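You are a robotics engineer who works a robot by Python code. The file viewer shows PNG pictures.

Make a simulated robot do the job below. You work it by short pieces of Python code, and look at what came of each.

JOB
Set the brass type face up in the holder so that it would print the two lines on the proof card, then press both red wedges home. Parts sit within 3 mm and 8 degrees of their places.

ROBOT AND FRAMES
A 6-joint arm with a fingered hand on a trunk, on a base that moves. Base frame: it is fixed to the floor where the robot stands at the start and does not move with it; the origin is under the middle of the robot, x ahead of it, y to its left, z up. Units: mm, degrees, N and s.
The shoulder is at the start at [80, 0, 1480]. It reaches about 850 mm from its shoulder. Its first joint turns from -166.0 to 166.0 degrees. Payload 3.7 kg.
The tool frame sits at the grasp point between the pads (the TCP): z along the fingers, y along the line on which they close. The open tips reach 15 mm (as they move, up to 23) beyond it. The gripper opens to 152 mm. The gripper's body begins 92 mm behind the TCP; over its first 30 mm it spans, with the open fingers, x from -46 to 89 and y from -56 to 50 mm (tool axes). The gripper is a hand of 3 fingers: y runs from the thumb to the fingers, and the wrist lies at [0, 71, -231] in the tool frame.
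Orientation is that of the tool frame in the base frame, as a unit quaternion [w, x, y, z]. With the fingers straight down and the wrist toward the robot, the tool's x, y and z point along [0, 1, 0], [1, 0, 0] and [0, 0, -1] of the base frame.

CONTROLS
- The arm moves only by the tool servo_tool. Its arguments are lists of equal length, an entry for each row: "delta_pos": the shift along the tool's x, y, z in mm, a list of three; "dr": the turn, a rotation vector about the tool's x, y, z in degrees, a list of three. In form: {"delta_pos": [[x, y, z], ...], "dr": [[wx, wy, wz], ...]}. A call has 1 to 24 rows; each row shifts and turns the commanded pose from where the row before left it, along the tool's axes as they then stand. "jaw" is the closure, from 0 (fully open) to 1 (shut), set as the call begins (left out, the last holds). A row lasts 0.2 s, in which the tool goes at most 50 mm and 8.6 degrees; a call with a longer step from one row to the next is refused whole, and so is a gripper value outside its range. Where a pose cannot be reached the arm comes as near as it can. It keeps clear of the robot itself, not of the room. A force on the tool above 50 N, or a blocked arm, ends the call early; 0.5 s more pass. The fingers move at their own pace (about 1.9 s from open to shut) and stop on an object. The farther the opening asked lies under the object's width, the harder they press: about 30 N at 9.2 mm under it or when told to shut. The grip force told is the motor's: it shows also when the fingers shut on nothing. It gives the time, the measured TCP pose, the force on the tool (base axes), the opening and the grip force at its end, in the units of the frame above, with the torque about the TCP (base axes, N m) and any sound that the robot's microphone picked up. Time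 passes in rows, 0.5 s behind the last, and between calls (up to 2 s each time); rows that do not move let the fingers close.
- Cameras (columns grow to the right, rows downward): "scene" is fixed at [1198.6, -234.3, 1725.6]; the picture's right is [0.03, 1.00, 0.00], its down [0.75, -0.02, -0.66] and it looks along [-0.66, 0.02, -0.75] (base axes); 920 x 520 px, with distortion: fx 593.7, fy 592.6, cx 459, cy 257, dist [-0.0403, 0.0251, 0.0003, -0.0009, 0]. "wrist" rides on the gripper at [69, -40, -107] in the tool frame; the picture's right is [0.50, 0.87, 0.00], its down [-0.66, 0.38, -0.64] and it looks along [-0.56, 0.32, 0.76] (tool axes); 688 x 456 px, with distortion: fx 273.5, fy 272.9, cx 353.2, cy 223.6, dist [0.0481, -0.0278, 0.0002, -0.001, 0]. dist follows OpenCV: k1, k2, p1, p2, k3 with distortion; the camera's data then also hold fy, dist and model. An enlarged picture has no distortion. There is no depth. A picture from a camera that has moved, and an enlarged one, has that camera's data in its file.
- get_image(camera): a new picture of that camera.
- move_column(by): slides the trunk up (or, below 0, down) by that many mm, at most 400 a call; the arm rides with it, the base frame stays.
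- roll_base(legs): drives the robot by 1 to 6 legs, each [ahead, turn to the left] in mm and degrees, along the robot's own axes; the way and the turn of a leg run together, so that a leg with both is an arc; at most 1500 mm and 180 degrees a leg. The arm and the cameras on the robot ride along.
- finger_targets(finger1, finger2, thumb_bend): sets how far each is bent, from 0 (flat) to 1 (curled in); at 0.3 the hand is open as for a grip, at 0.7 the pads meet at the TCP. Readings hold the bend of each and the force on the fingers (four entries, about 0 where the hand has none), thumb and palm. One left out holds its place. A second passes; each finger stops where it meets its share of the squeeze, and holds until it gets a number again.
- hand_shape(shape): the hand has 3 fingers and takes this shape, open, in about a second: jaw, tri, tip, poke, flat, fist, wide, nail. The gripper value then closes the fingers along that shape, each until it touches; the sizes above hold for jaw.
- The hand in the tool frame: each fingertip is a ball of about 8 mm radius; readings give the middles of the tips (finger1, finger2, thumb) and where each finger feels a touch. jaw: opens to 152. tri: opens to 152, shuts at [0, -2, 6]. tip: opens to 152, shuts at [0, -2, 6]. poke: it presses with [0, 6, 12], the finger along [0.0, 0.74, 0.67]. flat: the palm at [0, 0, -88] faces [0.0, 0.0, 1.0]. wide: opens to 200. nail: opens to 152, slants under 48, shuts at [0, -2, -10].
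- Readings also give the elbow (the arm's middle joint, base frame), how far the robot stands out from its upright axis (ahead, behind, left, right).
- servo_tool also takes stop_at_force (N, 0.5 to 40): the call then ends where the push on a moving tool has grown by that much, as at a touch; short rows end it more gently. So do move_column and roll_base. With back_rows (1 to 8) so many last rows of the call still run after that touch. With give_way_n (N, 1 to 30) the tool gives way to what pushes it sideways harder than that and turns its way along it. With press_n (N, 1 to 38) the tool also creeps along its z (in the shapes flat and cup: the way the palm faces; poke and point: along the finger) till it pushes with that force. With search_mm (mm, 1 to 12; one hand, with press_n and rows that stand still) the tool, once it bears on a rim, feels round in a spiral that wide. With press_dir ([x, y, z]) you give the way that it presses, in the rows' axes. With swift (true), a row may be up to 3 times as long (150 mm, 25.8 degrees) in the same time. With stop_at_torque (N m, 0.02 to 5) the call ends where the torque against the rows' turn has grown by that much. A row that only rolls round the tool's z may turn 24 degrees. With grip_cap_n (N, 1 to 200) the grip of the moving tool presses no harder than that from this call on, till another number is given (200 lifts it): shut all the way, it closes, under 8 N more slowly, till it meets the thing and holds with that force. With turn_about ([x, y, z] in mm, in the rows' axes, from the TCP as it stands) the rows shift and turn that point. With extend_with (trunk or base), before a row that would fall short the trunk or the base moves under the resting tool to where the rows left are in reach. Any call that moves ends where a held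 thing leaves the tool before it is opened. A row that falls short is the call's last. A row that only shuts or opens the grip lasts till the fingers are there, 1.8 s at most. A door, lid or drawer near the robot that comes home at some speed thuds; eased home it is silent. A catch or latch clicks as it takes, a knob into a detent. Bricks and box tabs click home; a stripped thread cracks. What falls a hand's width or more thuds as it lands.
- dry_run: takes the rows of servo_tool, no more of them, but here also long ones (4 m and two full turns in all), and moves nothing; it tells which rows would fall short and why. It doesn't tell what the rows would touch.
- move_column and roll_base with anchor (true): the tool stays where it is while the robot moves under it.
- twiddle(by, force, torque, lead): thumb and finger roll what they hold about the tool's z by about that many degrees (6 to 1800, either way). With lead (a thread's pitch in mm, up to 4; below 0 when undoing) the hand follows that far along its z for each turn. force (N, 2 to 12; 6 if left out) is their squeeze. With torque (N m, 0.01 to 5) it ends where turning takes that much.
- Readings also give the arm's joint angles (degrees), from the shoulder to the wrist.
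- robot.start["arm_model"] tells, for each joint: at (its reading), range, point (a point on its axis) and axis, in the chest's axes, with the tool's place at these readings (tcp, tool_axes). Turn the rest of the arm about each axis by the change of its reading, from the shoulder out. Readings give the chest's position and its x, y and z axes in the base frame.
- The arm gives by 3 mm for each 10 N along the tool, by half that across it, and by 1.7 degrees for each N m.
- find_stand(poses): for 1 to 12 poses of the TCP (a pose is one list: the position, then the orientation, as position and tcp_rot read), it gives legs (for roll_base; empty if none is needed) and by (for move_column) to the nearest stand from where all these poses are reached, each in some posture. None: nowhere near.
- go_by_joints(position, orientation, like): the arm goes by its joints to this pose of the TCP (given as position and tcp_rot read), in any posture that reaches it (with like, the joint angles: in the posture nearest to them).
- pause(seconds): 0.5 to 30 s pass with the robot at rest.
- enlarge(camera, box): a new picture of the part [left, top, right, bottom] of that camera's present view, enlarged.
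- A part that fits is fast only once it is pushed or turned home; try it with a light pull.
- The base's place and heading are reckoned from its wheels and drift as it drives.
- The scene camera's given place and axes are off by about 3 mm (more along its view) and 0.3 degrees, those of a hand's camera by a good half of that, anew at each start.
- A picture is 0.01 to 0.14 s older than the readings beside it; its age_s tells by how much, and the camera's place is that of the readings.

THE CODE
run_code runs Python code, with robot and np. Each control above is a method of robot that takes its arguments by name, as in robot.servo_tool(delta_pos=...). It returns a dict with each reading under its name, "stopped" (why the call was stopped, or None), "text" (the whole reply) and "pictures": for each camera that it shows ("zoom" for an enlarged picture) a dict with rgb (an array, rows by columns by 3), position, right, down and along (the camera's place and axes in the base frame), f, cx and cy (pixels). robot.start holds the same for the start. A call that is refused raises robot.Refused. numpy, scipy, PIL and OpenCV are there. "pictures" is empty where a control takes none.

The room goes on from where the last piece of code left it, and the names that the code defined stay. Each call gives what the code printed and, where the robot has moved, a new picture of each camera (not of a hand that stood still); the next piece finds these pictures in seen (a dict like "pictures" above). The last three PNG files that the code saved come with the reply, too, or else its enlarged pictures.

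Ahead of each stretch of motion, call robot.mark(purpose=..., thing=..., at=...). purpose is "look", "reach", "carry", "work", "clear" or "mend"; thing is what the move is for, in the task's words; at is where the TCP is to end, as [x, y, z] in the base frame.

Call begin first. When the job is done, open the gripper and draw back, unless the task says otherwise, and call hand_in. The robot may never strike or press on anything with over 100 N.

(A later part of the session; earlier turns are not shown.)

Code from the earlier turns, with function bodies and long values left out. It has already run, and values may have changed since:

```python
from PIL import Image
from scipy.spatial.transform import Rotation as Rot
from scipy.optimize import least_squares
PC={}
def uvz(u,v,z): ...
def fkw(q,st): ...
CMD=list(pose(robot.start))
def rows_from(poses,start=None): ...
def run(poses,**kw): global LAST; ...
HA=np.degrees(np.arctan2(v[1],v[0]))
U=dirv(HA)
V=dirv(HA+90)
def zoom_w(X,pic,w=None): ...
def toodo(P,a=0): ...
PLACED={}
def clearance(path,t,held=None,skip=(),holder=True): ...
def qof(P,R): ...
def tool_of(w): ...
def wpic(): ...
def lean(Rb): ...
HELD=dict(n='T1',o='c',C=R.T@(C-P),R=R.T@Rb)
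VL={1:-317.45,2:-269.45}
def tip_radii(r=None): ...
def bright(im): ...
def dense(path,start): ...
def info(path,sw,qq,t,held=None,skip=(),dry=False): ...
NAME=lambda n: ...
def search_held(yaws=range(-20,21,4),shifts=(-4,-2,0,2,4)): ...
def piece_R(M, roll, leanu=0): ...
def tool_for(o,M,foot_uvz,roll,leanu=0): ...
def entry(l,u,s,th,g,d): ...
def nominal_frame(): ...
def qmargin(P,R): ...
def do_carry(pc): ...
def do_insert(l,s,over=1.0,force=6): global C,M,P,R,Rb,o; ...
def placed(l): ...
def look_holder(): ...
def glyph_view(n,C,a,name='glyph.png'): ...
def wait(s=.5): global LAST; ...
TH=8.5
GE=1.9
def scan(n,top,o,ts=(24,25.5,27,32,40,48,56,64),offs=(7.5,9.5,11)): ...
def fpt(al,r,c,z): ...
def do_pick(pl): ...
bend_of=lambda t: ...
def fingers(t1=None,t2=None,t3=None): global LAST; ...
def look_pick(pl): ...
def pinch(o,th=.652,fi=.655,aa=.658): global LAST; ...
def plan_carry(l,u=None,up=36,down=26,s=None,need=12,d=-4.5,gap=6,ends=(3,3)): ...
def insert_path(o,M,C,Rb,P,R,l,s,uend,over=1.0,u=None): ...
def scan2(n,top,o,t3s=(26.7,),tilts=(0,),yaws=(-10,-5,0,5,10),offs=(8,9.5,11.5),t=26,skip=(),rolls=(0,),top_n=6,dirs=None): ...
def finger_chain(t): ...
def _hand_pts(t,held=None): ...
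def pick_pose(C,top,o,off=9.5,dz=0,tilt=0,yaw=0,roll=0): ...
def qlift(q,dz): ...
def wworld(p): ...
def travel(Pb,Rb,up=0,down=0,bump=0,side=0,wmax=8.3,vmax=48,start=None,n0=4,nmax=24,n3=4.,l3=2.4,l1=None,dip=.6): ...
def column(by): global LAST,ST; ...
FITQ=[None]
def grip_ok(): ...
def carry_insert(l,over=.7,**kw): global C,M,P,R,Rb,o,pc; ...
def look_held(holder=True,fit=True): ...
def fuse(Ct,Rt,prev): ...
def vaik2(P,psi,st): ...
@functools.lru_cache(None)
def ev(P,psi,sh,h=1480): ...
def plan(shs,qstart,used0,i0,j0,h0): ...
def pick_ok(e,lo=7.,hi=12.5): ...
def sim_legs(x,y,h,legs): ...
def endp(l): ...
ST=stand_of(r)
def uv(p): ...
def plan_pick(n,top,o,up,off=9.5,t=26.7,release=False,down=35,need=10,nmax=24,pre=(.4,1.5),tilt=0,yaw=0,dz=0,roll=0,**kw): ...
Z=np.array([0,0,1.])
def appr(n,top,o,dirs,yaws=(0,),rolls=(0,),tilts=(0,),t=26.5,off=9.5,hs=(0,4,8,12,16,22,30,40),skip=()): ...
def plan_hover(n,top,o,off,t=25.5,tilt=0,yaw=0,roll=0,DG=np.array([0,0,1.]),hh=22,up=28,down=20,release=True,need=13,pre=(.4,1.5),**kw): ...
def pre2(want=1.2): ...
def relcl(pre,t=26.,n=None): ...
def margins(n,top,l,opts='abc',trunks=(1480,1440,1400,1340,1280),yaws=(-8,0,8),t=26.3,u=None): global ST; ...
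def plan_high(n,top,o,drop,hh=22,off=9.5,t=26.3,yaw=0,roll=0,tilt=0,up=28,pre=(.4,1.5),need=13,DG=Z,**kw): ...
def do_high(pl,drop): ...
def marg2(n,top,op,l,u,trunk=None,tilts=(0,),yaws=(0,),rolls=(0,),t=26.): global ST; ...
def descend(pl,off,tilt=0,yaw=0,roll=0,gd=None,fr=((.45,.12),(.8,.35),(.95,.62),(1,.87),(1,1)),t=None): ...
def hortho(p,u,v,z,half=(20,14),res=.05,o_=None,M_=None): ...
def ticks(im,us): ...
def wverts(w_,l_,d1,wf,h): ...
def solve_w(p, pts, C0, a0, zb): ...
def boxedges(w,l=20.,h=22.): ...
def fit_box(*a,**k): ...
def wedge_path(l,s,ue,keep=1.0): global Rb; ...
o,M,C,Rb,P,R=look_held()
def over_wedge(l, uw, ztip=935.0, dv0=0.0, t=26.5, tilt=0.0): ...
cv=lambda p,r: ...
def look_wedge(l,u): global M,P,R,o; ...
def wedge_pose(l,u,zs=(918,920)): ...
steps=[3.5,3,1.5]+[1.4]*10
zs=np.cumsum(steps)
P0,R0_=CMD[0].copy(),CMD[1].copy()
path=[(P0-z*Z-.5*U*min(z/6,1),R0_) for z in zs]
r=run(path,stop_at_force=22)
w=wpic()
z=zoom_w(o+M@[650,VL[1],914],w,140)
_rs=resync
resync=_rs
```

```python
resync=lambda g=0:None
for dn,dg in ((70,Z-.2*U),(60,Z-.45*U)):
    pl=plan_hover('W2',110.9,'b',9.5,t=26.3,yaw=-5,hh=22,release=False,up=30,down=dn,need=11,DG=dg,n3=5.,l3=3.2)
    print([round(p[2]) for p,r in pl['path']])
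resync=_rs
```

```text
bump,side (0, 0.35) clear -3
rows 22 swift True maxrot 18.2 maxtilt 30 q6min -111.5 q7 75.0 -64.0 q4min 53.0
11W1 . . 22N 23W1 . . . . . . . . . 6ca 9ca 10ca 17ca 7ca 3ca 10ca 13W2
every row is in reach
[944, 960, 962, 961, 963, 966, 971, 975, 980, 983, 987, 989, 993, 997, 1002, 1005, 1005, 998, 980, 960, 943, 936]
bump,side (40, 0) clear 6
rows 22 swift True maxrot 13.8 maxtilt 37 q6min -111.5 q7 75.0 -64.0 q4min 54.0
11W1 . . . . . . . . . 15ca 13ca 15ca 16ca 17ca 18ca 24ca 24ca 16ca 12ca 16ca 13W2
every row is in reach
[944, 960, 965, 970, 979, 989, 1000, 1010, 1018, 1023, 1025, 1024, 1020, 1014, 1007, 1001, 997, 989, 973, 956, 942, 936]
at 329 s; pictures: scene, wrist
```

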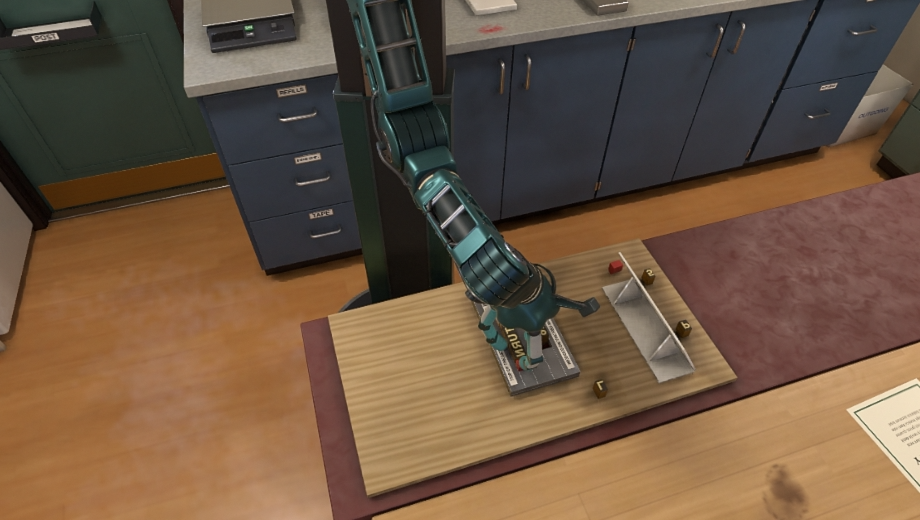

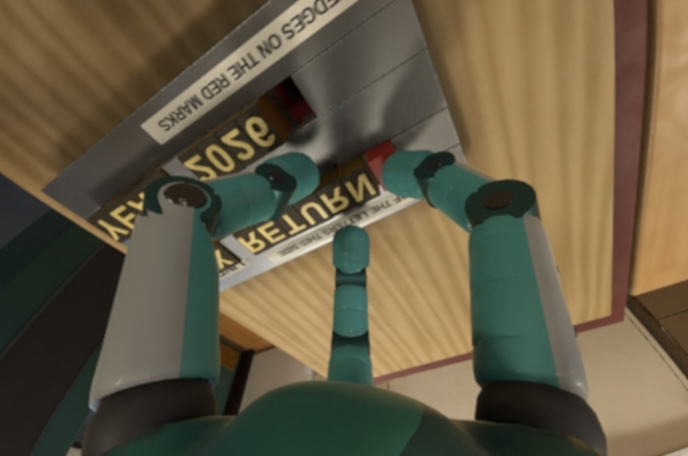

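```python
Cw,aw=toodo(PC['W2'][0],110.9);Pg,Rg=pick_pose(Cw,aw,'b',9.5,2.4,0,-5);res=[]
for a_ in (-.3,-.45,-.6,-.8):
    for b_ in (-.4,-.2,0,.2,.4):
        d=Z+a_*U+b_*V;H=Pg+22*(Z-.25*U);cl=clearance([(H+d*h,Rg) for h in range(0,75,8)],26.3,skip=('W2',));res.append((min(cl)[0],a_,b_,[c for c,l in cl]))
for r_ in sorted(res,reverse=True)[:8]: print(r_)
print(clearance([(Pg+h*(Z-.25*U),Rg) for h in (0,6,12,18,22)],26.3,skip=('W2',)))
```

```text
(14, -0.3, 0.4, [14, 15, 15, 17, 21, 24, 29, 35, 42, 49])
(14, -0.3, 0.2, [14, 15, 16, 18, 21, 24, 28, 33, 39, 46])
(14, -0.3, 0, [14, 16, 18, 20, 23, 26, 30, 35, 40, 45])
(14, -0.3, -0.2, [14, 17, 20, 23, 25, 29, 32, 37, 41, 46])
(14, -0.3, -0.4, [14, 19, 22, 25, 29, 32, 36, 40, 43, 46])
(14, -0.45, 0.4, [14, 16, 17, 21, 26, 30, 36, 42, 49, 57])
(14, -0.45, 0.2, [14, 16, 19, 22, 26, 30, 35, 41, 48, 55])
(14, -0.45, 0, [14, 17, 20, 23, 27, 32, 36, 42, 49, 55])
[(10, 'card'), (11, 'card'), (13, 'card'), (14, 'card'), (14, 'card')]
at 329 s; pictures: none, as the robot has not moved
```

```python
H=Pg+22*(Z-.2*U);best=None
for bump in (25,40,55):
  for side in (0,.2,.35):
    try: path,sw,qq=travel(H,Rg,up=30,down=55*(Z-.4*U-.3*V),bump=bump,side=side,n3=4.5,l3=3.2)
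    except Exception as ex: print(ex);continue
    cl=clearance(dense(path,tuple(CMD)),26.3);m=min(d for d,l in cl[5:-6]);print(bump,side,m,min(d for d,l in cl[-6:]),len(path))
    if best is None or min(m,22)-bump*.02-side>best[0]: best=(min(m,22)-bump*.02-side,path,sw,qq,m)
_,path,sw,qq,m=best;ok,cl=info(path,sw,qq,26.3);print(m)
pl=dict(n='W2',top=110.9,o='b',path=path,sw=sw,ok=ok,cl=cl,Pg=Pg,jaw=None,off=9.5)
if ok and m>=18 and min(cl[1:])>=11:
    e=do_pick(pl);print(e);look_holder()
```

```text
25 0 -7 7 24
25 0.2 -5 7 23
25 0.35 -3 7 22
40 0 3 7 22
40 0.2 -1 7 23
40 0.35 -3 7 22
55 0 7 7 23
55 0.2 3 7 23
55 0.35 -1 7 22
rows 23 swift True maxrot 13.1 maxtilt 41 q6min -111.5 q7 75.0 -64.0 q4min 53.0
11W1 . . . . . . . . . . . . 23ca 19ca 14ca 8ca 8ca 12ca 7ca 7ca 12ca 13W2
every row is in reach
7
at 329 s; pictures: scene, wrist
```

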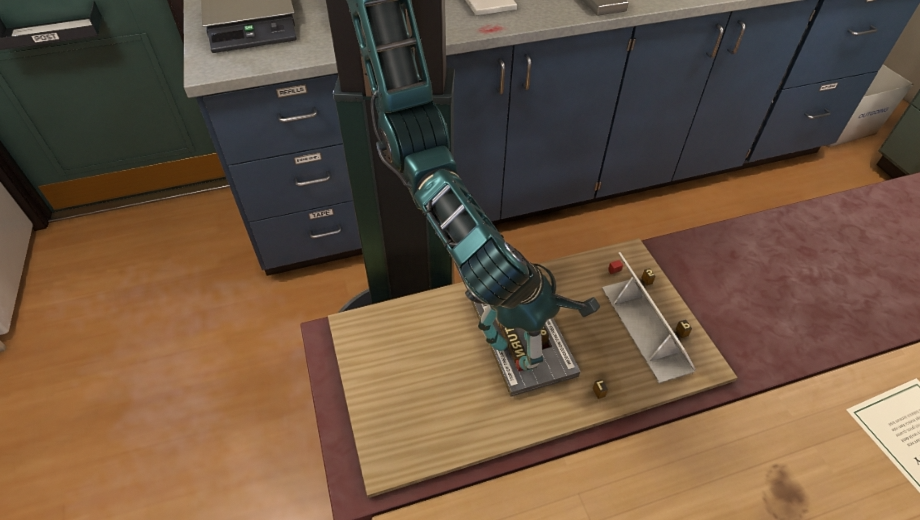

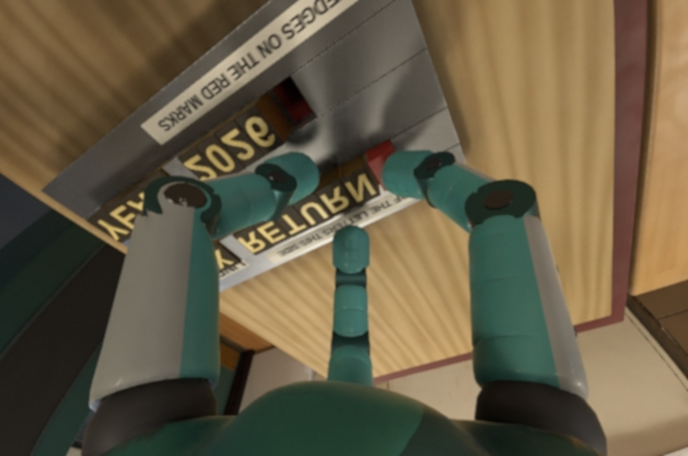

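```python
for p,r_ in path[-10:]: print(uv(p-H),np.degrees(Rot.from_matrix(r_@Rg.T).as_rotvec()).round(1),clearance([(p,r_)],26.3))
d=Z-.4*U-.3*V;print(clearance([(H+d*h,Rg) for h in range(0,75,8)],26.3),clearance([(H+d*h,Rg) for h in range(0,75,8)],26.3,skip=('W2',)))
```

```text
[110.8   9.8  93.2] [ 35.2  -1.  -43. ] [(23, 'card')]
[85.5 18.  83.8] [ 30.   -1.6 -31.4] [(19, 'card')]
[59.5 21.  73.6] [ 23.9  -2.  -20.2] [(14, 'card')]
[34.  19.1 63.9] [17.1 -2.4 -9.2] [(8, 'card')]
[14.1 14.2 57.2] [10.9 -2.7 -0.5] [(8, 'card')]
[ 3.7 10.3 52.3] [ 7.1 -2.7  4.2] [(12, 'card')]
[ 2.   8.8 38.9] [ 4.7 -2.1  4.2] [(7, 'card')]
[ 2.1  6.3 21.2] [ 2.7 -1.2  2.4] [(7, 'card')]
[0.8 2.1 6. ] [ 0.8 -0.4  0.8] [(12, 'card')]
[0. 0. 0.] [0. 0. 0.] [(13, 'W2')]
[(13, 'W2'), (18, 'card'), (21, 'card'), (25, 'card'), (29, 'card'), (33, 'card'), (37, 'card'), (42, 'card'), (47, 'card'), (53, 'card')] [(13, 'card'), (18, 'card'), (21, 'card'), (25, 'card'), (29, 'card'), (33, 'card'), (37, 'card'), (42, 'card'), (47, 'card'), (53, 'card')]
at 329 s; pictures: none, as the robot has not moved
```

```python
_qlift=qlift
def qlift(q,dz):
    P_,R_=fkw(q,ST);T_=P_+(np.array(dz) if np.ndim(dz) else np.array([0,0,dz]));n=qof(T_,R_);lim=min(-111.5,q[5])
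    if n[5]>=lim: return n
    idx=[0,1,3,4,6];n[5]=lim
    def f(x):
        m=n.copy();m[idx]=x;p,r=fkw(m,ST);return np.r_[p-T_,np.degrees(Rot.from_matrix(r@R_.T).as_rotvec())*.3]
    n[idx]=least_squares(f,n[idx]).x;return n
res=[]
for d in (Z-.4*U,Z-.6*U,Z-.6*U+.3*V,Z-.8*U-.2*V):
  for dn in (55,70):
    for bump in (25,45):
      try: path,sw,qq=travel(H,Rg,up=30,down=dn*d,bump=bump,side=0,n3=4.5,l3=3.)
      except Exception as ex: continue
      cl=clearance(dense(path,tuple(CMD)),26.3);m=min(c for c,l in cl[5:-6]);res.append((min(m,22)-bump*.03-dn*.03,m,min(c for c,l in cl[-6:]),dn,bump,d,path,sw,qq))
res.sort(key=lambda x:-x[0])
for x in res[:5]: print(x[1:5],uv(x[5]))
path,sw,qq=res[0][6:];ok,cl=info(path,sw,qq,26.3)
```

```text
(22, 13, 70, 45) [-0.4 -0.   1. ]
(27, 13, 70, 45) [-0.6 -0.   1. ]
(30, 13, 70, 45) [-0.6  0.3  1. ]
(27, 13, 70, 45) [-0.8 -0.2  1. ]
(16, 13, 55, 45) [-0.6  0.3  1. ]
rows 23 swift True maxrot 13.6 maxtilt 43 q6min -111.5 q7 75.0 -64.0 q4min 53.0
11N . . . . . . . . . . . . . . 23ca 24ca . . . 15ca 13ca 13W2
every row is in reach
at 329 s; pictures: scene, wrist
```

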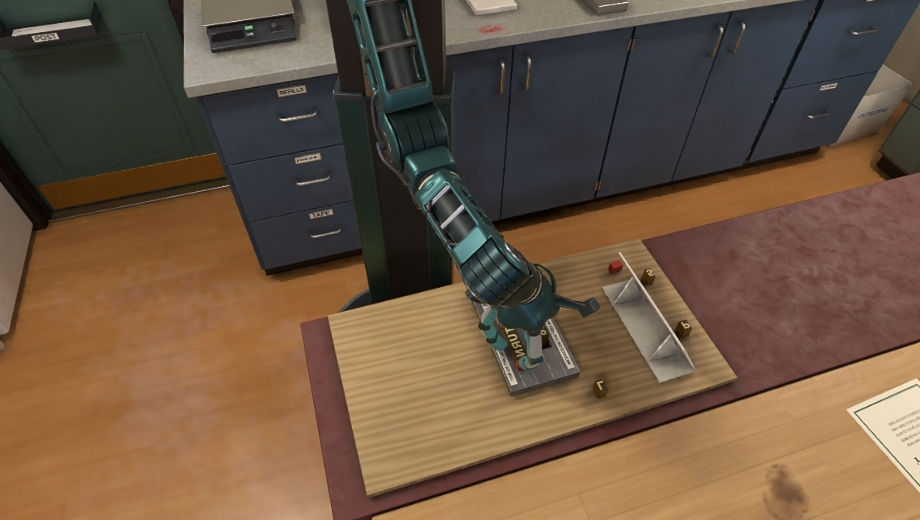

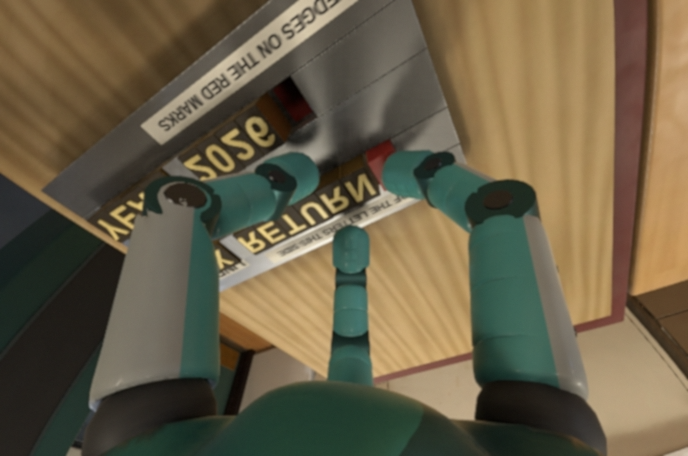

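```python
path,sw,qq=res[1][6:];ok,cl=info(path,sw,qq,26.3)
pl=dict(n='W2',top=110.9,o='b',path=path,sw=sw,ok=ok,cl=cl,Pg=Pg,jaw=None,off=9.5)
if ok and min(cl[1:])>=11:
    e=do_pick(pl);print(e);look_holder()
```

```text
rows 23 swift True maxrot 13.6 maxtilt 44 q6min -111.5 q7 75.0 -64.0 q4min 53.0
11N . . . . . . . . . . . . . . . . . . . 20ca 14ca 13W2
every row is in reach
t 333.9 P [504.3  55.9 931.1] err [ 5.3  5.2 -5.6] rot err [0.41, -1.57, -0.3] psi 134.9 F [-0.3, 0.5, 1.3] w 36.3 g 0.2 q [-80.6, 35.3, 0.0, 49.1, -36.0, -104.1, -61.5] stop None
[[23.3, 13.4, 6.4], [-23.7, 12.7, 6.2], [-0.4, -27.0, 5.8]] [0.6, 0.6, 0.6] [0.0, 0.0, 0.1, 0.0, 0.0, 0.0]
cam-tool [504.71, 56.15, 931.27] vs cmd [5.73, 5.5, -5.43] [0.42, -1.57, -0.34]
rect [1.3 0.2 0. ] [13.59, 19.54, 4.06] box (198, 156) dz 0.18 scale 1.0078 yaw err 5.0 off 8.22 side -4.18 top in tool z 19.76
(np.float64(8.222566514687426), np.float64(-4.184154562835946), np.float64(19.762546341962775))
at 334 s; pictures: scene, wrist, pick.png, holder.png
```

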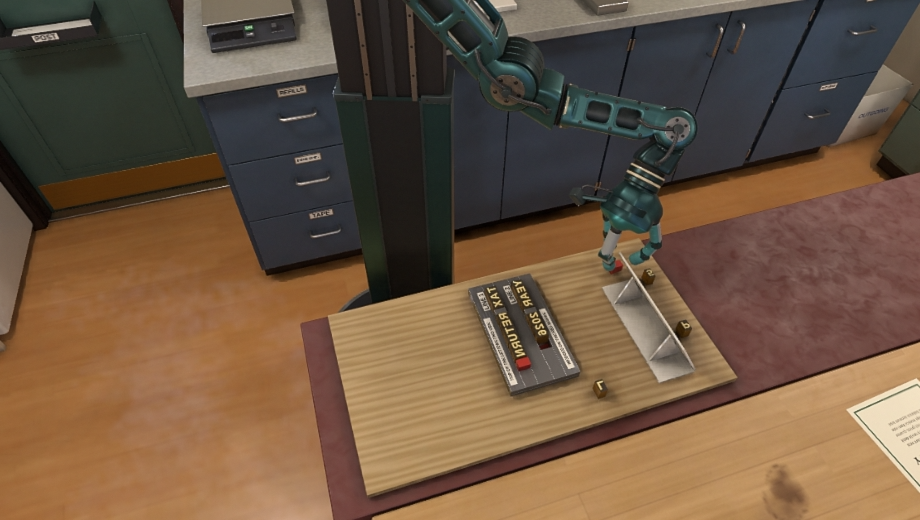

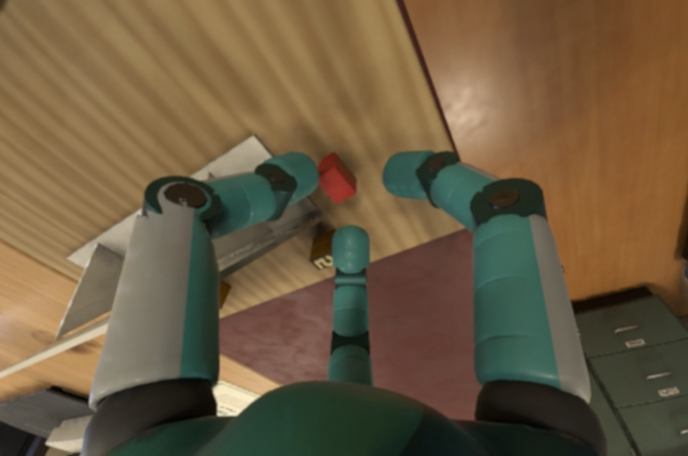

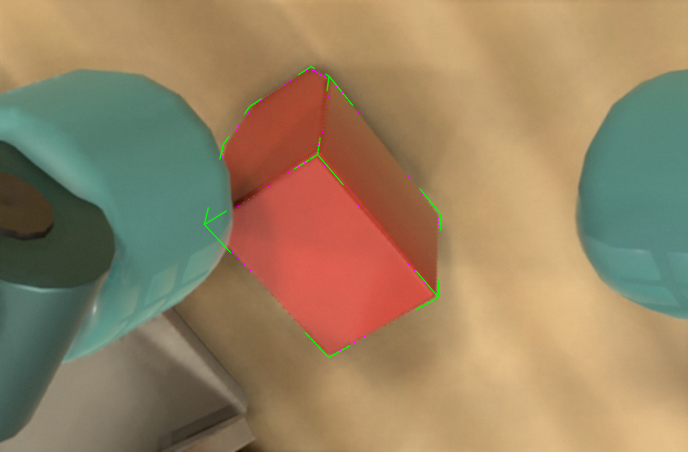

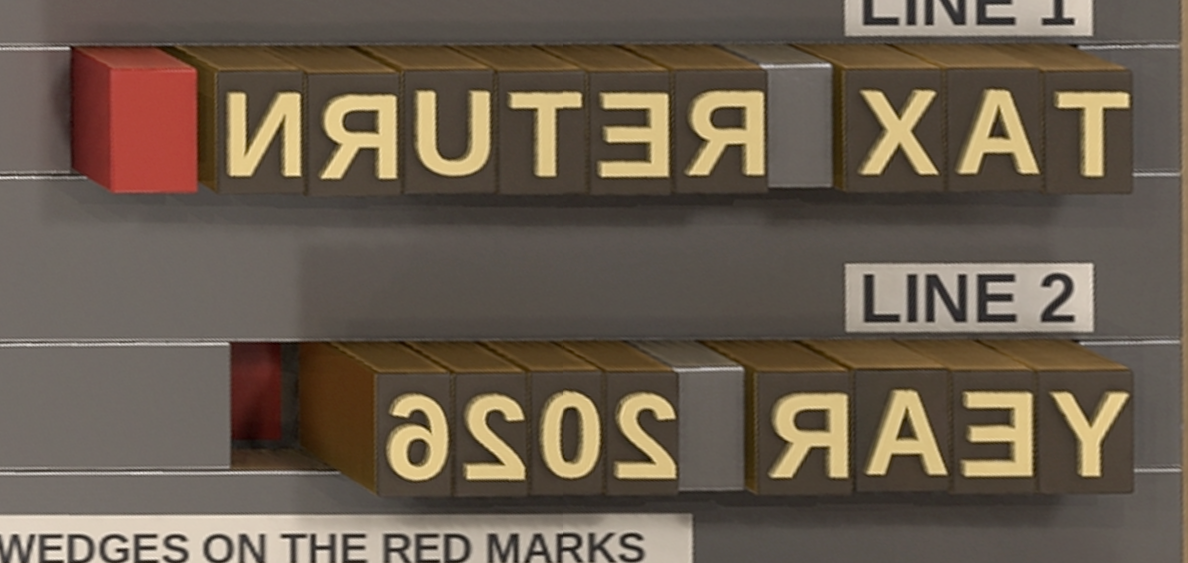

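```python
resync(1.0)
w=wpic();P,R=tool_of(w);print(clearance([(P,R)],26.5))
e=descend(pl,9.3,0,-5,0,gd=3.7,fr=((.45,.08),(.9,.28),(1,.6),(1,.88),(1,1)));print(e,pick_ok(e))
```

```text
[(7, 'W2')]
[(9, 'card'), (11, 'card'), (9, 'card'), (9, 'card'), (9, 'card')]
t 335.2 P [503.   50.2 914.2] err [-1.7 -2.3  0.3] rot err [0.06, 0.15, 0.12] psi 135.0 F [-0.8, 0.4, -0.3] w 36.3 g 0.0 q [-79.8, 36.1, 0.0, 44.1, -34.4, -100.7, -60.4] stop None
[0.1, 0.0, 0.0, 0.0, 0.0, 0.0] [26.9 26.9 27. ]
cam-tool [503.06, 50.66, 914.03] vs cmd [-1.62, -1.88, 0.11] [0.01, 0.23, 0.13]
rect [-0.7 -0.8  0. ] [13.7, 19.86, 5.43] box (204, 147) dz -0.22 scale 1.0006 yaw err 4.2 off 9.43 side 0.3 top in tool z 2.02
(np.float64(9.425696276757897), np.float64(0.29772809761542396), np.float64(2.0216948074501033)) True
at 335 s; pictures: scene, wrist, pick.png
```

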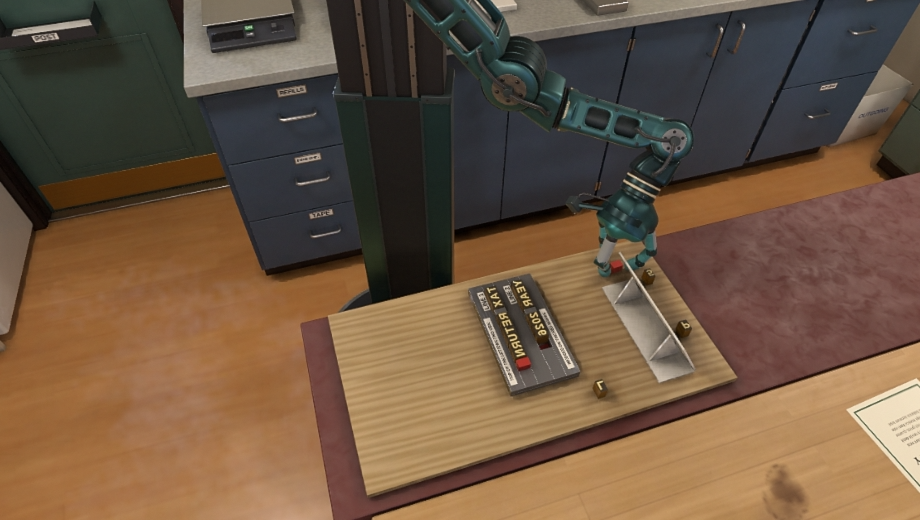

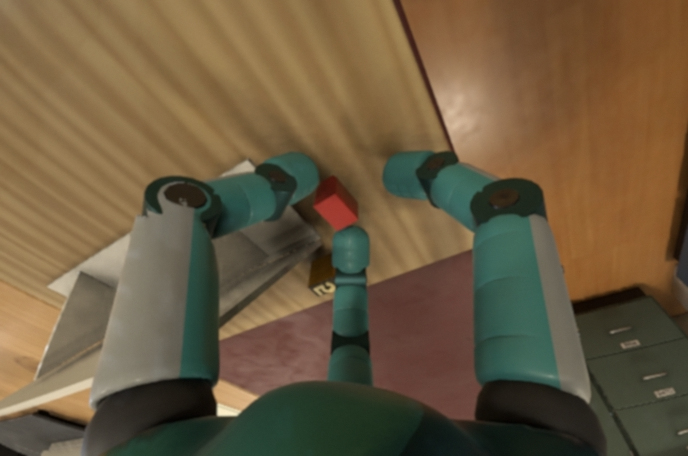

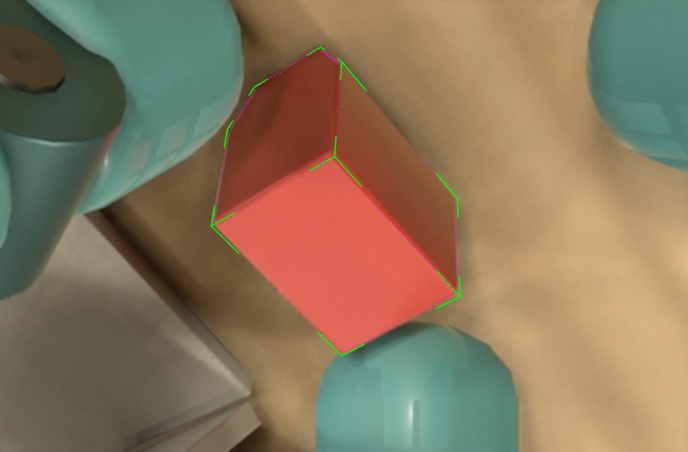

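```python
pinch('b',th=.654,fi=.659);C,Rb,P,R=search_held();print(grip_ok())
resync();o,M=nominal_frame();Ph,Rh=tool_for(o,M,entry(2,631.8,1,TH,GE,-4.5),TH);print(qmargin(Ph,Rh));t=tip_radii();res=[]
for d in (Z-.35*U,Z-.5*U,Z-.5*U+.2*V):
  for dn in (75,90):
    for bump in (25,45):
      for l1 in (2.1,3.):
        try: path,sw,qq=travel(Ph,Rh,up=dn*d,down=28,bump=bump,side=0,l1=l1)
        except Exception as ex: continue
        cl=clearance(dense(path,tuple(CMD)),t,HELD['C'],('W2',));m=min(c for c,l in cl[4:-7]);res.append((min(m,22)+min(min(c for c,l in cl[:4]),10)-bump*.03-dn*.03,m,[c for c,l in cl[:4]],dn,bump,l1,d,path,sw,qq))
res.sort(key=lambda x:-x[0])
for x in res[:5]: print(x[1:6],uv(x[6]))
path,sw,qq=res[0][7:];ok,cl=info(path,sw,qq,t,HELD['C'],('W2',));pc=dict(l=2,u=631.8,s=1,path=path,sw=sw,ok=ok,cl=cl)
dp,dr=rows_from(path);print(np.linalg.norm(dp,axis=1).round(0),np.linalg.norm(dr,axis=1).round(0))
```

```text
t 336.3 bend [0.6, 0.64, 0.65] forces [0.1, 6.1, 0.0, 0.0, 6.1, 0.0] tips [[23.3, 13.4, 6.4], [-15.5, 9.8, 6.6], [-0.5, -17.8, 6.9]] [26.9 18.3 17.8] touch [None, [-14.0, 5.0, 7.1], [-3.1, -12.4, 5.5]] g 5.6 F [0.3, -0.6, 0.3] None
fit (138, 115) in hand [-7.5 -3.   1.7] [510.5  53.6 912.3] lean ([1.3, 3.1], np.float64(107.51)) turned -1.7
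True
16.610130005859205
(21, [10, 10, 12, 18], 75, 45, 2.1) [-0.5  0.2  1. ]
(21, [10, 10, 12, 18], 75, 45, 3.0) [-0.5  0.2  1. ]
(21, [10, 10, 14, 24], 90, 45, 2.1) [-0.5 -0.   1. ]
(21, [10, 10, 14, 24], 90, 45, 3.0) [-0.5 -0.   1. ]
(22, [9, 9, 12, 23], 90, 45, 2.1) [-0.5  0.2  1. ]
rows 23 swift True maxrot 13.6 maxtilt 42 q6min -111.2 q7 -63.0 85.0 q4min 52.0
10ca 18ca . . . . . . . . . . . . . . . . . 17n6 8n6 5n6 4n6
every row is in reach
[15. 34. 31. 13. 24. 29. 29. 28. 28. 27. 27. 27. 28. 28. 28. 28. 27. 26. 18. 11. 10. 10.  4.] [ 3.  6.  5.  6. 11. 13. 13. 13. 13. 13. 13. 13. 13. 13. 13. 13. 13. 14. 10.  6.  1.  0.  0.]
at 336 s; pictures: scene, wrist, tips.png
```

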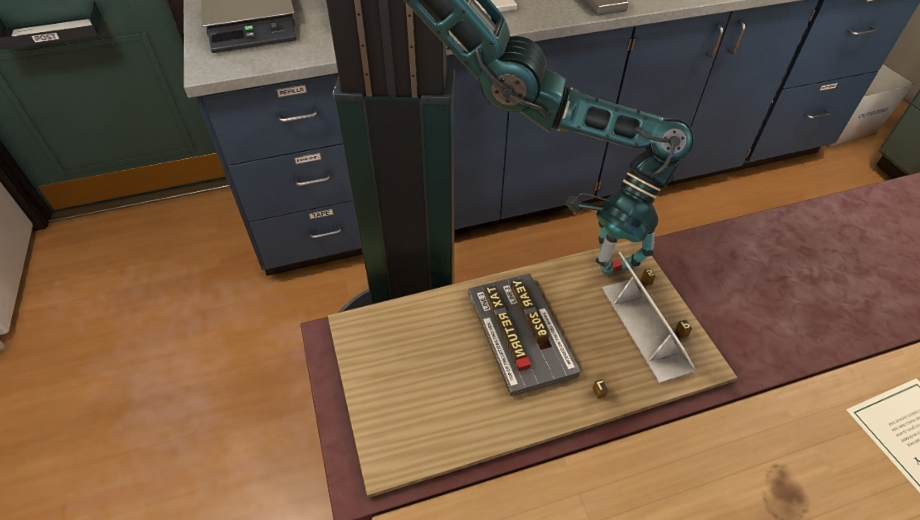

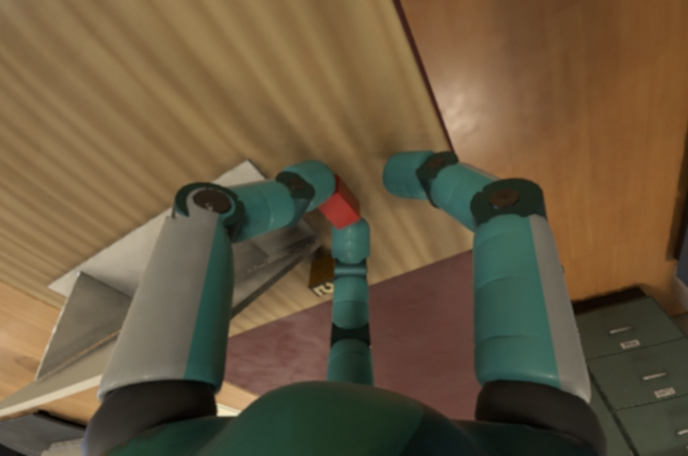

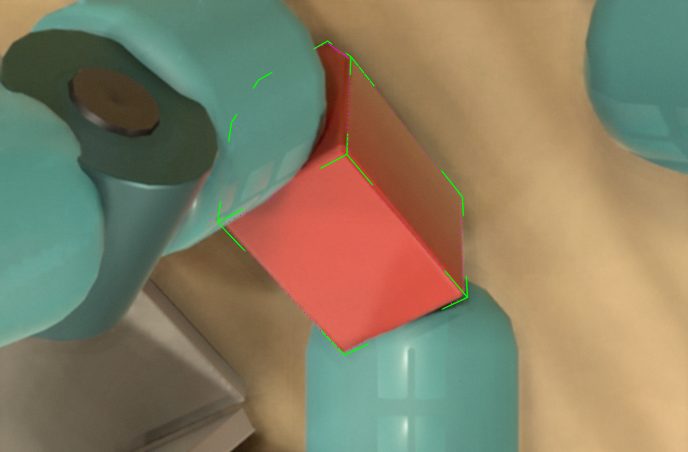

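```python
if pc['ok'] and min(pc['cl'])>=3:
    c0=HELD['C'].copy();o,M,C,Rb,P,R=do_carry(pc);print(FITQ,HELD['C']-c0)
```

```text
t 341.4 P [685.6 -91.1 933.9] err [ 0.   0.4 -1.5] rot err [0.17, 0.03, 0.11] psi -46.4 F [-0.3, -0.7, 0.0] w 24.5 g 6.2 q [-39.0, 33.6, 0.0, 54.8, 29.2, -98.2, 85.0] stop None
[0.1, 5.7, 0.0, 0.1, 5.8, 0.1] [26.9 17.  17.8]
cam-tool [685.45, -91.24, 934.24] vs cmd [-0.12, 0.23, -1.18] [0.01, -0.08, 0.1]
holder [-1.75, -0.48, -0.6, 0.0, -0.17, 0.05] n 216 inl 177 mad 0.24
fit (127, 90) raw [-6.5 -4.2  2.1] in hand [-6.9 -4.   2.6] top uvz [633.6, -266.66, 932.04] foot [633.21, -271.04, 912.53] lean,yaw ([-1.4, -12.5], np.float64(-88.48))
[(127, 90)] [ 0.6 -1.   0.9]
at 341 s; pictures: scene, wrist, tips.png
```

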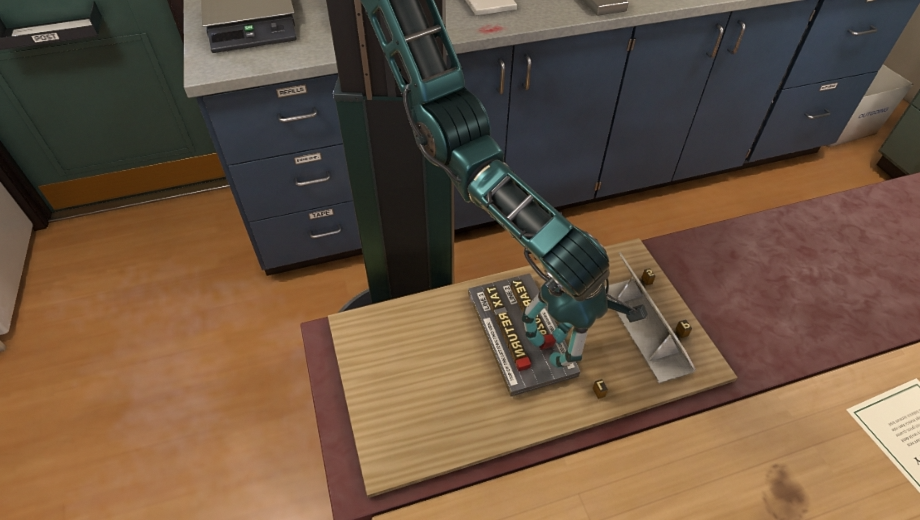

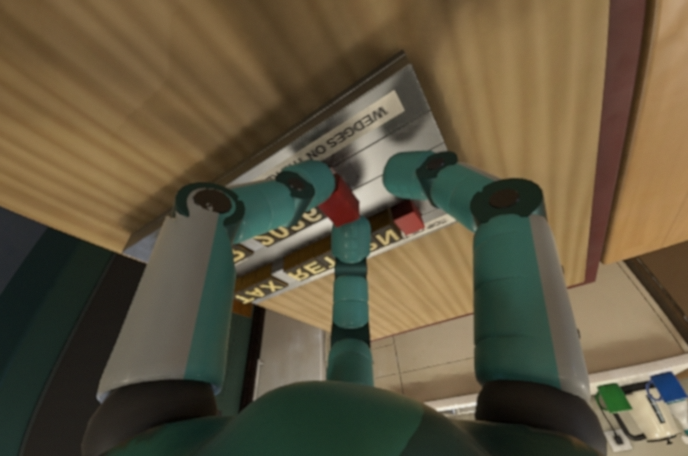

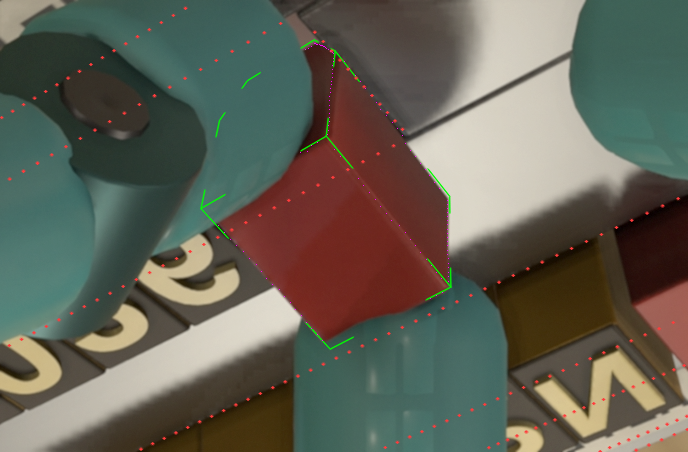

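```python
path=wedge_path(2,1,628.7)
r=run(path,stop_at_force=6);print(r['finger forces'],np.round(tip_radii(),1),r['text'].split('\n')[-1])
o,M,C,Rb,P,R=look_held();look_holder()
```

```text
lean ([-1.0, -12.5], np.float64(-88.57)) zf 901.6 qmargin 16.2
t 343.9 P [681.5 -97.9 924.1] err [-0.3 -1.7 -0.9] rot err [0.09, -0.14, 0.26] psi -48.1 F [-0.6, 2.2, 0.7] w 24.6 g 5.9 q [-32.6, 28.4, 0.0, 60.1, 40.0, -97.9, 78.1] stop None
[0.0, 5.6, 0.0, 0.0, 7.3, 0.0] [26.9 17.  18.4] stops so far: 1
cam-tool [681.33, -96.55, 923.93] vs cmd [-0.45, -0.36, -1.1] [0.07, -0.15, 0.05]
holder [-1.91, -0.14, -0.91, 0.02, -0.29, 0.01] n 302 inl 197 mad 0.34
fit (119, 78) raw [-7.6 -3.8  3. ] in hand [-7.1 -4.   2.3] top uvz [628.11, -270.39, 922.22] foot [629.14, -269.58, 902.27] lean,yaw ([3.0, 2.3], np.float64(-89.29))
at 344 s; pictures: scene, wrist, tips.png, holder.png
```

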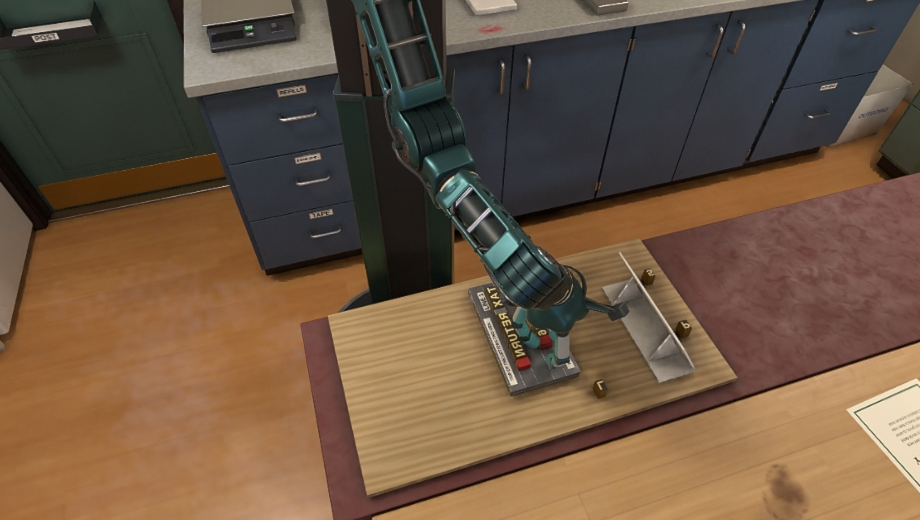

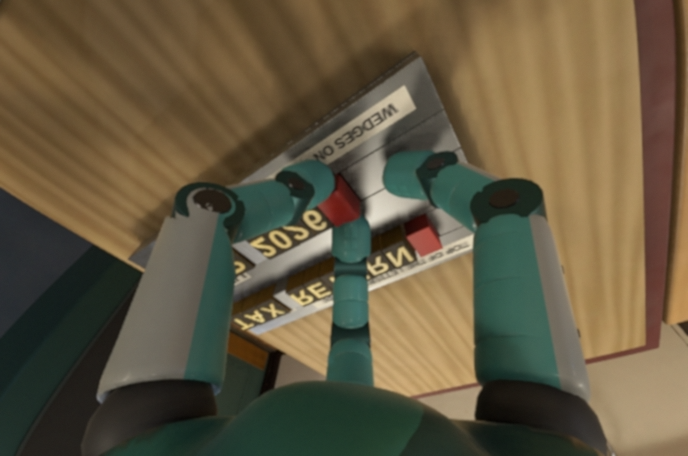

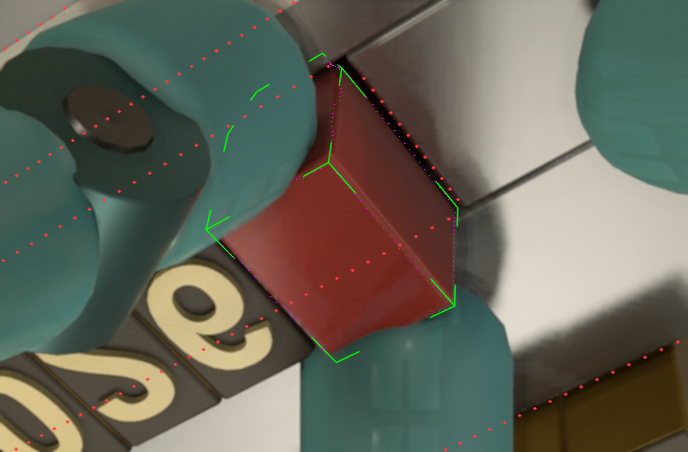

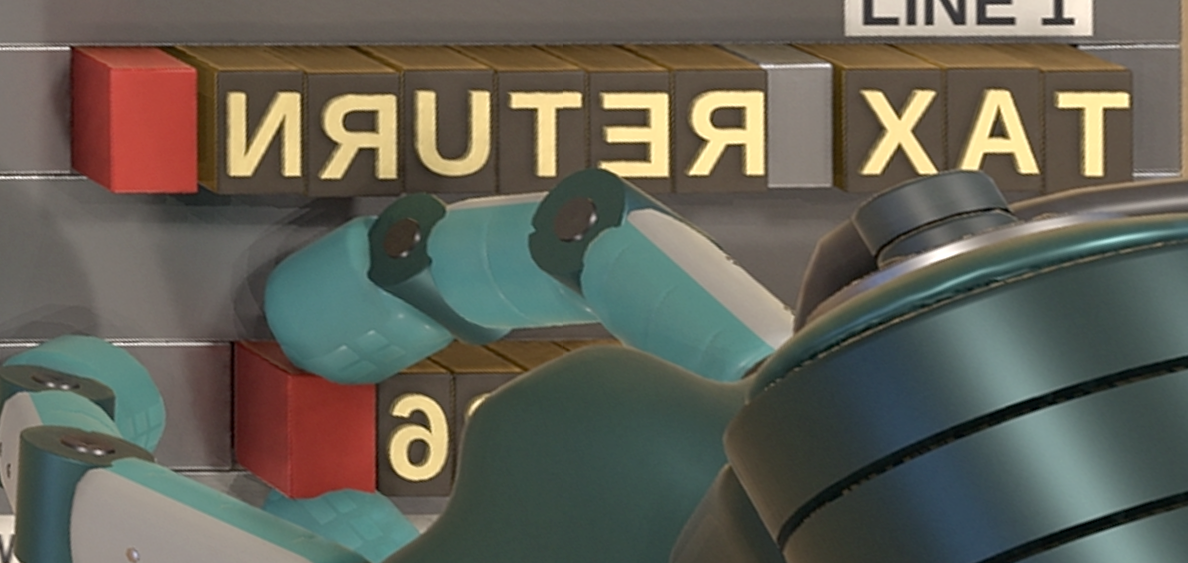

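```python
PLACED['W2']=(uvz(628.7,VL[2],920),HA-90)
dv=float(np.clip(VL[2]+1-(M.T@(P-o))[1],-2,2.2));print(dv)
path,Pt,Rt=over_wedge(2,628.8,ztip=935.5,dv0=dv,t=24.7)
o0,M0=nominal_frame();cv=lambda p,r:(o0+M0@(M.T@(p-CMD[0]+P-o)),M0@M.T@r)
cl=clearance([cv(*p) for p in [tuple(CMD)]+path],24.7,skip=('W2','n6'),holder=False);print(cl,[round(qmargin(*p)) for p in path])
print('pressed',clearance([cv(path[-1][0]-z*Z,path[-1][1]) for z in (6,8,10)],24.7,skip=('W2',)))
dp,dr=rows_from(path);txt=robot.dry_run(delta_pos=dp,dr=dr)['text'];print(txt[:60])
if txt.startswith('every row') and min(cl)[0]>=2:
    robot.mark(purpose='work',thing=NAME('W2'),at=(Pt-[0,0,8]).round().tolist())
    r=run(path,jaw=round((84-24.7)/75.4,3));print(r['finger forces'],r.get('heard'));look_wedge(2,628.7)
```

```text
2.2
[(3, 'R1'), (3, 'R1'), (5, 'R1'), (9, 'S1'), (10, 'S1'), (9, 'S1'), (10, 'n0'), (10, 'n0'), (10, 'n0')] [17, 17, 16, 14, 12, 11, 10, 10]
pressed [(4, 'n6'), (3, 'n6'), (2, 'n6')]
every row is in reach
fingertips at the last pose, as now be
t 346.7 P [ 649.1 -103.5  941.6] err [-1.2 -0.1 -0.4] rot err [-0.31, 0.19, 0.04] psi -44.6 F [0.0, 0.9, -0.9] w 31.6 g 0.1 q [-34.5, 22.7, 0.0, 73.7, 39.8, -105.3, 82.3] stop None
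[0.0, 0.0, 0.1, 0.0, 0.1, 0.1] None
cam-tool [649.37, -103.56, 942.24] vs cmd [-0.93, -0.17, 0.24] [-0.23, 0.19, 0.01]
holder [-2.37, -0.26, 0.63, 0.41, -0.36, 0.32] n 386 inl 291 mad 0.28
tips [[628.6, -268.6, 935.4], [592.5, -289.8, 936.2], [592.6, -248.7, 935.3]]
at 347 s; pictures: scene, wrist, tips.png, holder.png
```

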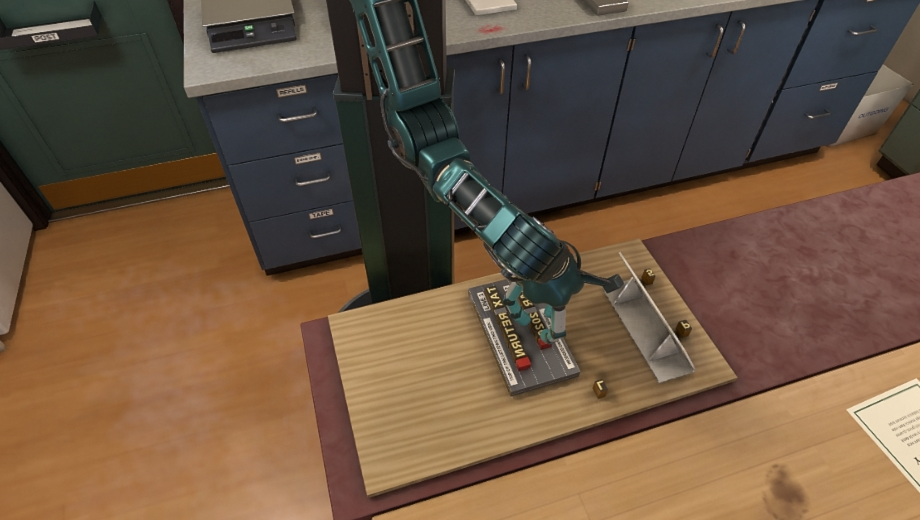

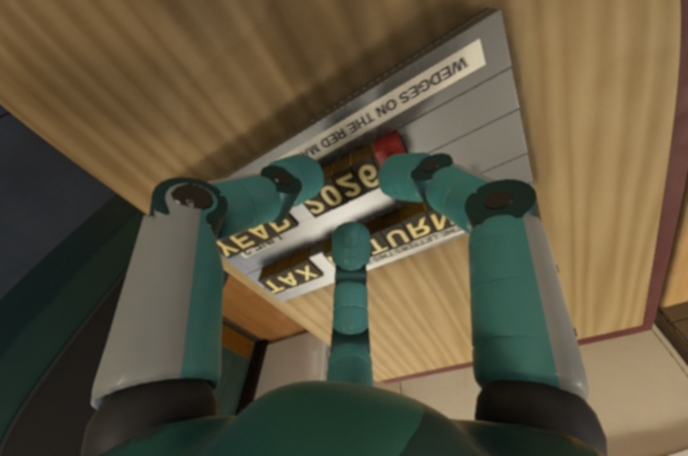

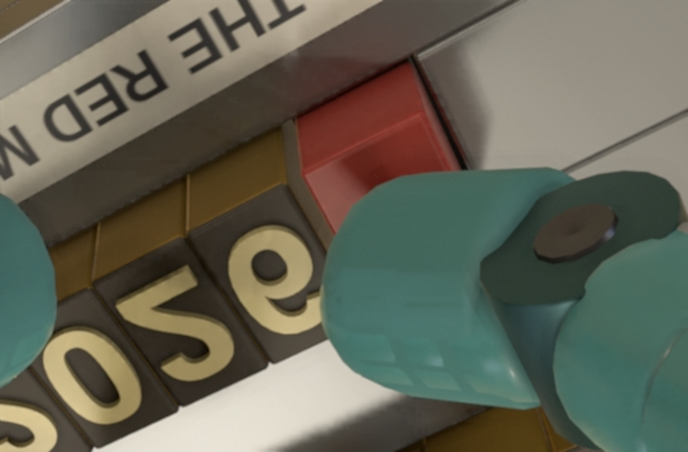

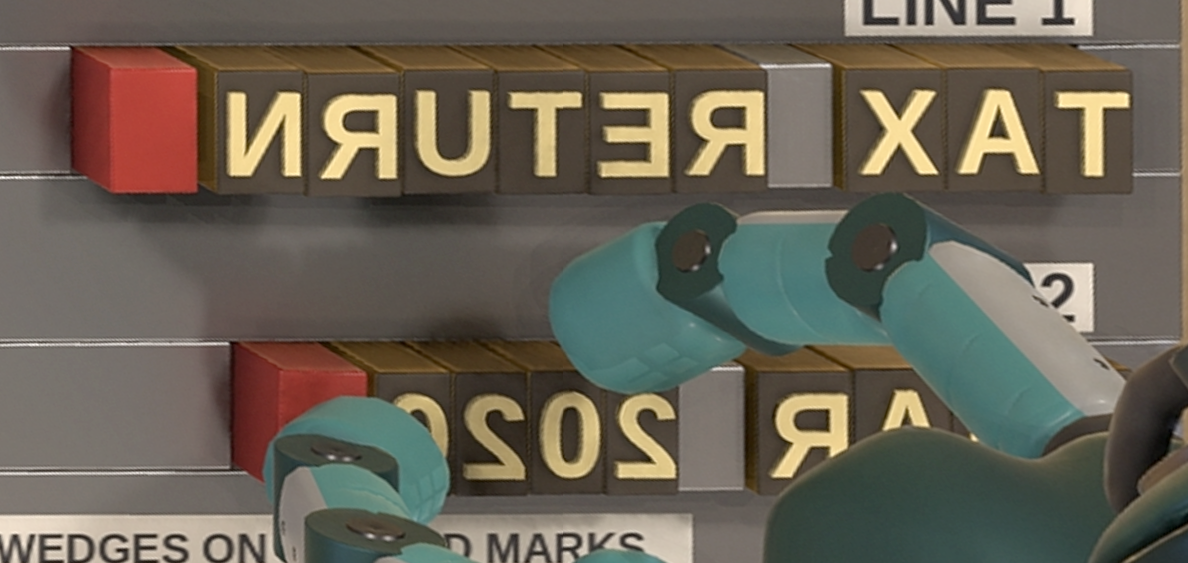

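```python
steps=[3.5,3,1.5]+[1.4]*11;zs=np.cumsum(steps);P0,R0_=CMD[0].copy(),CMD[1].copy()
path=[(P0-z*Z-.6*V*min(z/6,1),R0_) for z in zs]
r=run(path,stop_at_force=22);print(r['text'])
look_wedge(2,628.7)
w=wpic();z=zoom_w(o+M@[625,VL[2],914],w,140)
Image.fromarray(np.hstack([ticks(bright(hortho(z,625,VL[2],zz,(16,15),.06)[0]),hortho(z,625,VL[2],zz,(16,15),.06)[1]) for zz in (908,918,920)])).save('marks.png')
```

```text
t 349.9 P [ 654.4 -102.1  933.8] err [0. 0. 0.] rot err [0.0, 0.0, 0.0] psi -44.7 F [-1.7, -1.5, 8.2] w 30.2 g 0.1 q [-34.5, 22.4, 0.0, 72.7, 39.1, -102.8, 80.1] stop stopped in row 13: the force on the tool changed by as much as was asked; the commanded pose now lies on the row's line, as far along as the tool got
time: 349.9
position: [654.4, -102.1, 933.8]
tcp_rot: [0.0, 0.923, 0.385, 0.014]
force: [-1.7, -1.5, 8.2]
wrist_torque: [0.04, -0.17, -0.04]
gripper_width: 30.2
finger_force: 0.1
shape: jaw
bend: [0.62, 0.62, 0.62]
finger forces: [8.3, 0.2, 0.0, 0.0, 0.0, 0.0]
fingertips: [[19.9, 12.0, 7.6], [-20.5, 12.3, 5.5], [0.0, -23.4, 6.1]]
touch: [[18.7, 11.8, 16.4], -, -]
joint angles: [-34.5, 22.4, 0.0, 72.7, 39.1, -102.8, 80.1]
elbow: [471.2, -281.3, 1178.2]
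joints allow a turn about the tool's z of: [90.0, -30.0]
trunk travel left (down, up): [-840.0, 0.0]
robot x, y, heading: [248.4, -360.9, -4.9]
stands out: [491.0, 268.0, 396.0, 304.0]
chest position: [247.4, -358.4, 1479.2]
chest axes: [[0.9964, -0.0852, 0.0009], [0.0852, 0.9964, 0.0008], [-0.0009, -0.0007, 1.0]]
heard: snap
stops so far: 1
stopped in row 13: the force on the tool changed by as much as was asked; the commanded pose now lies on the row's line, as far along as the tool got
cam-tool [655.13, -102.7, 934.81] vs cmd [0.73, -0.6, 1.01] [-0.03, -0.04, -0.11]
holder [-1.37, -0.71, 0.57, 0.39, -0.3, 0.16] n 362 inl 271 mad 0.27
tips [[632.5, -269.7, 926.9], [597.5, -289.9, 928.3], [597.7, -248.7, 927.6]]
at 350 s; pictures: scene, wrist, tips.png, holder.png, marks.png
```

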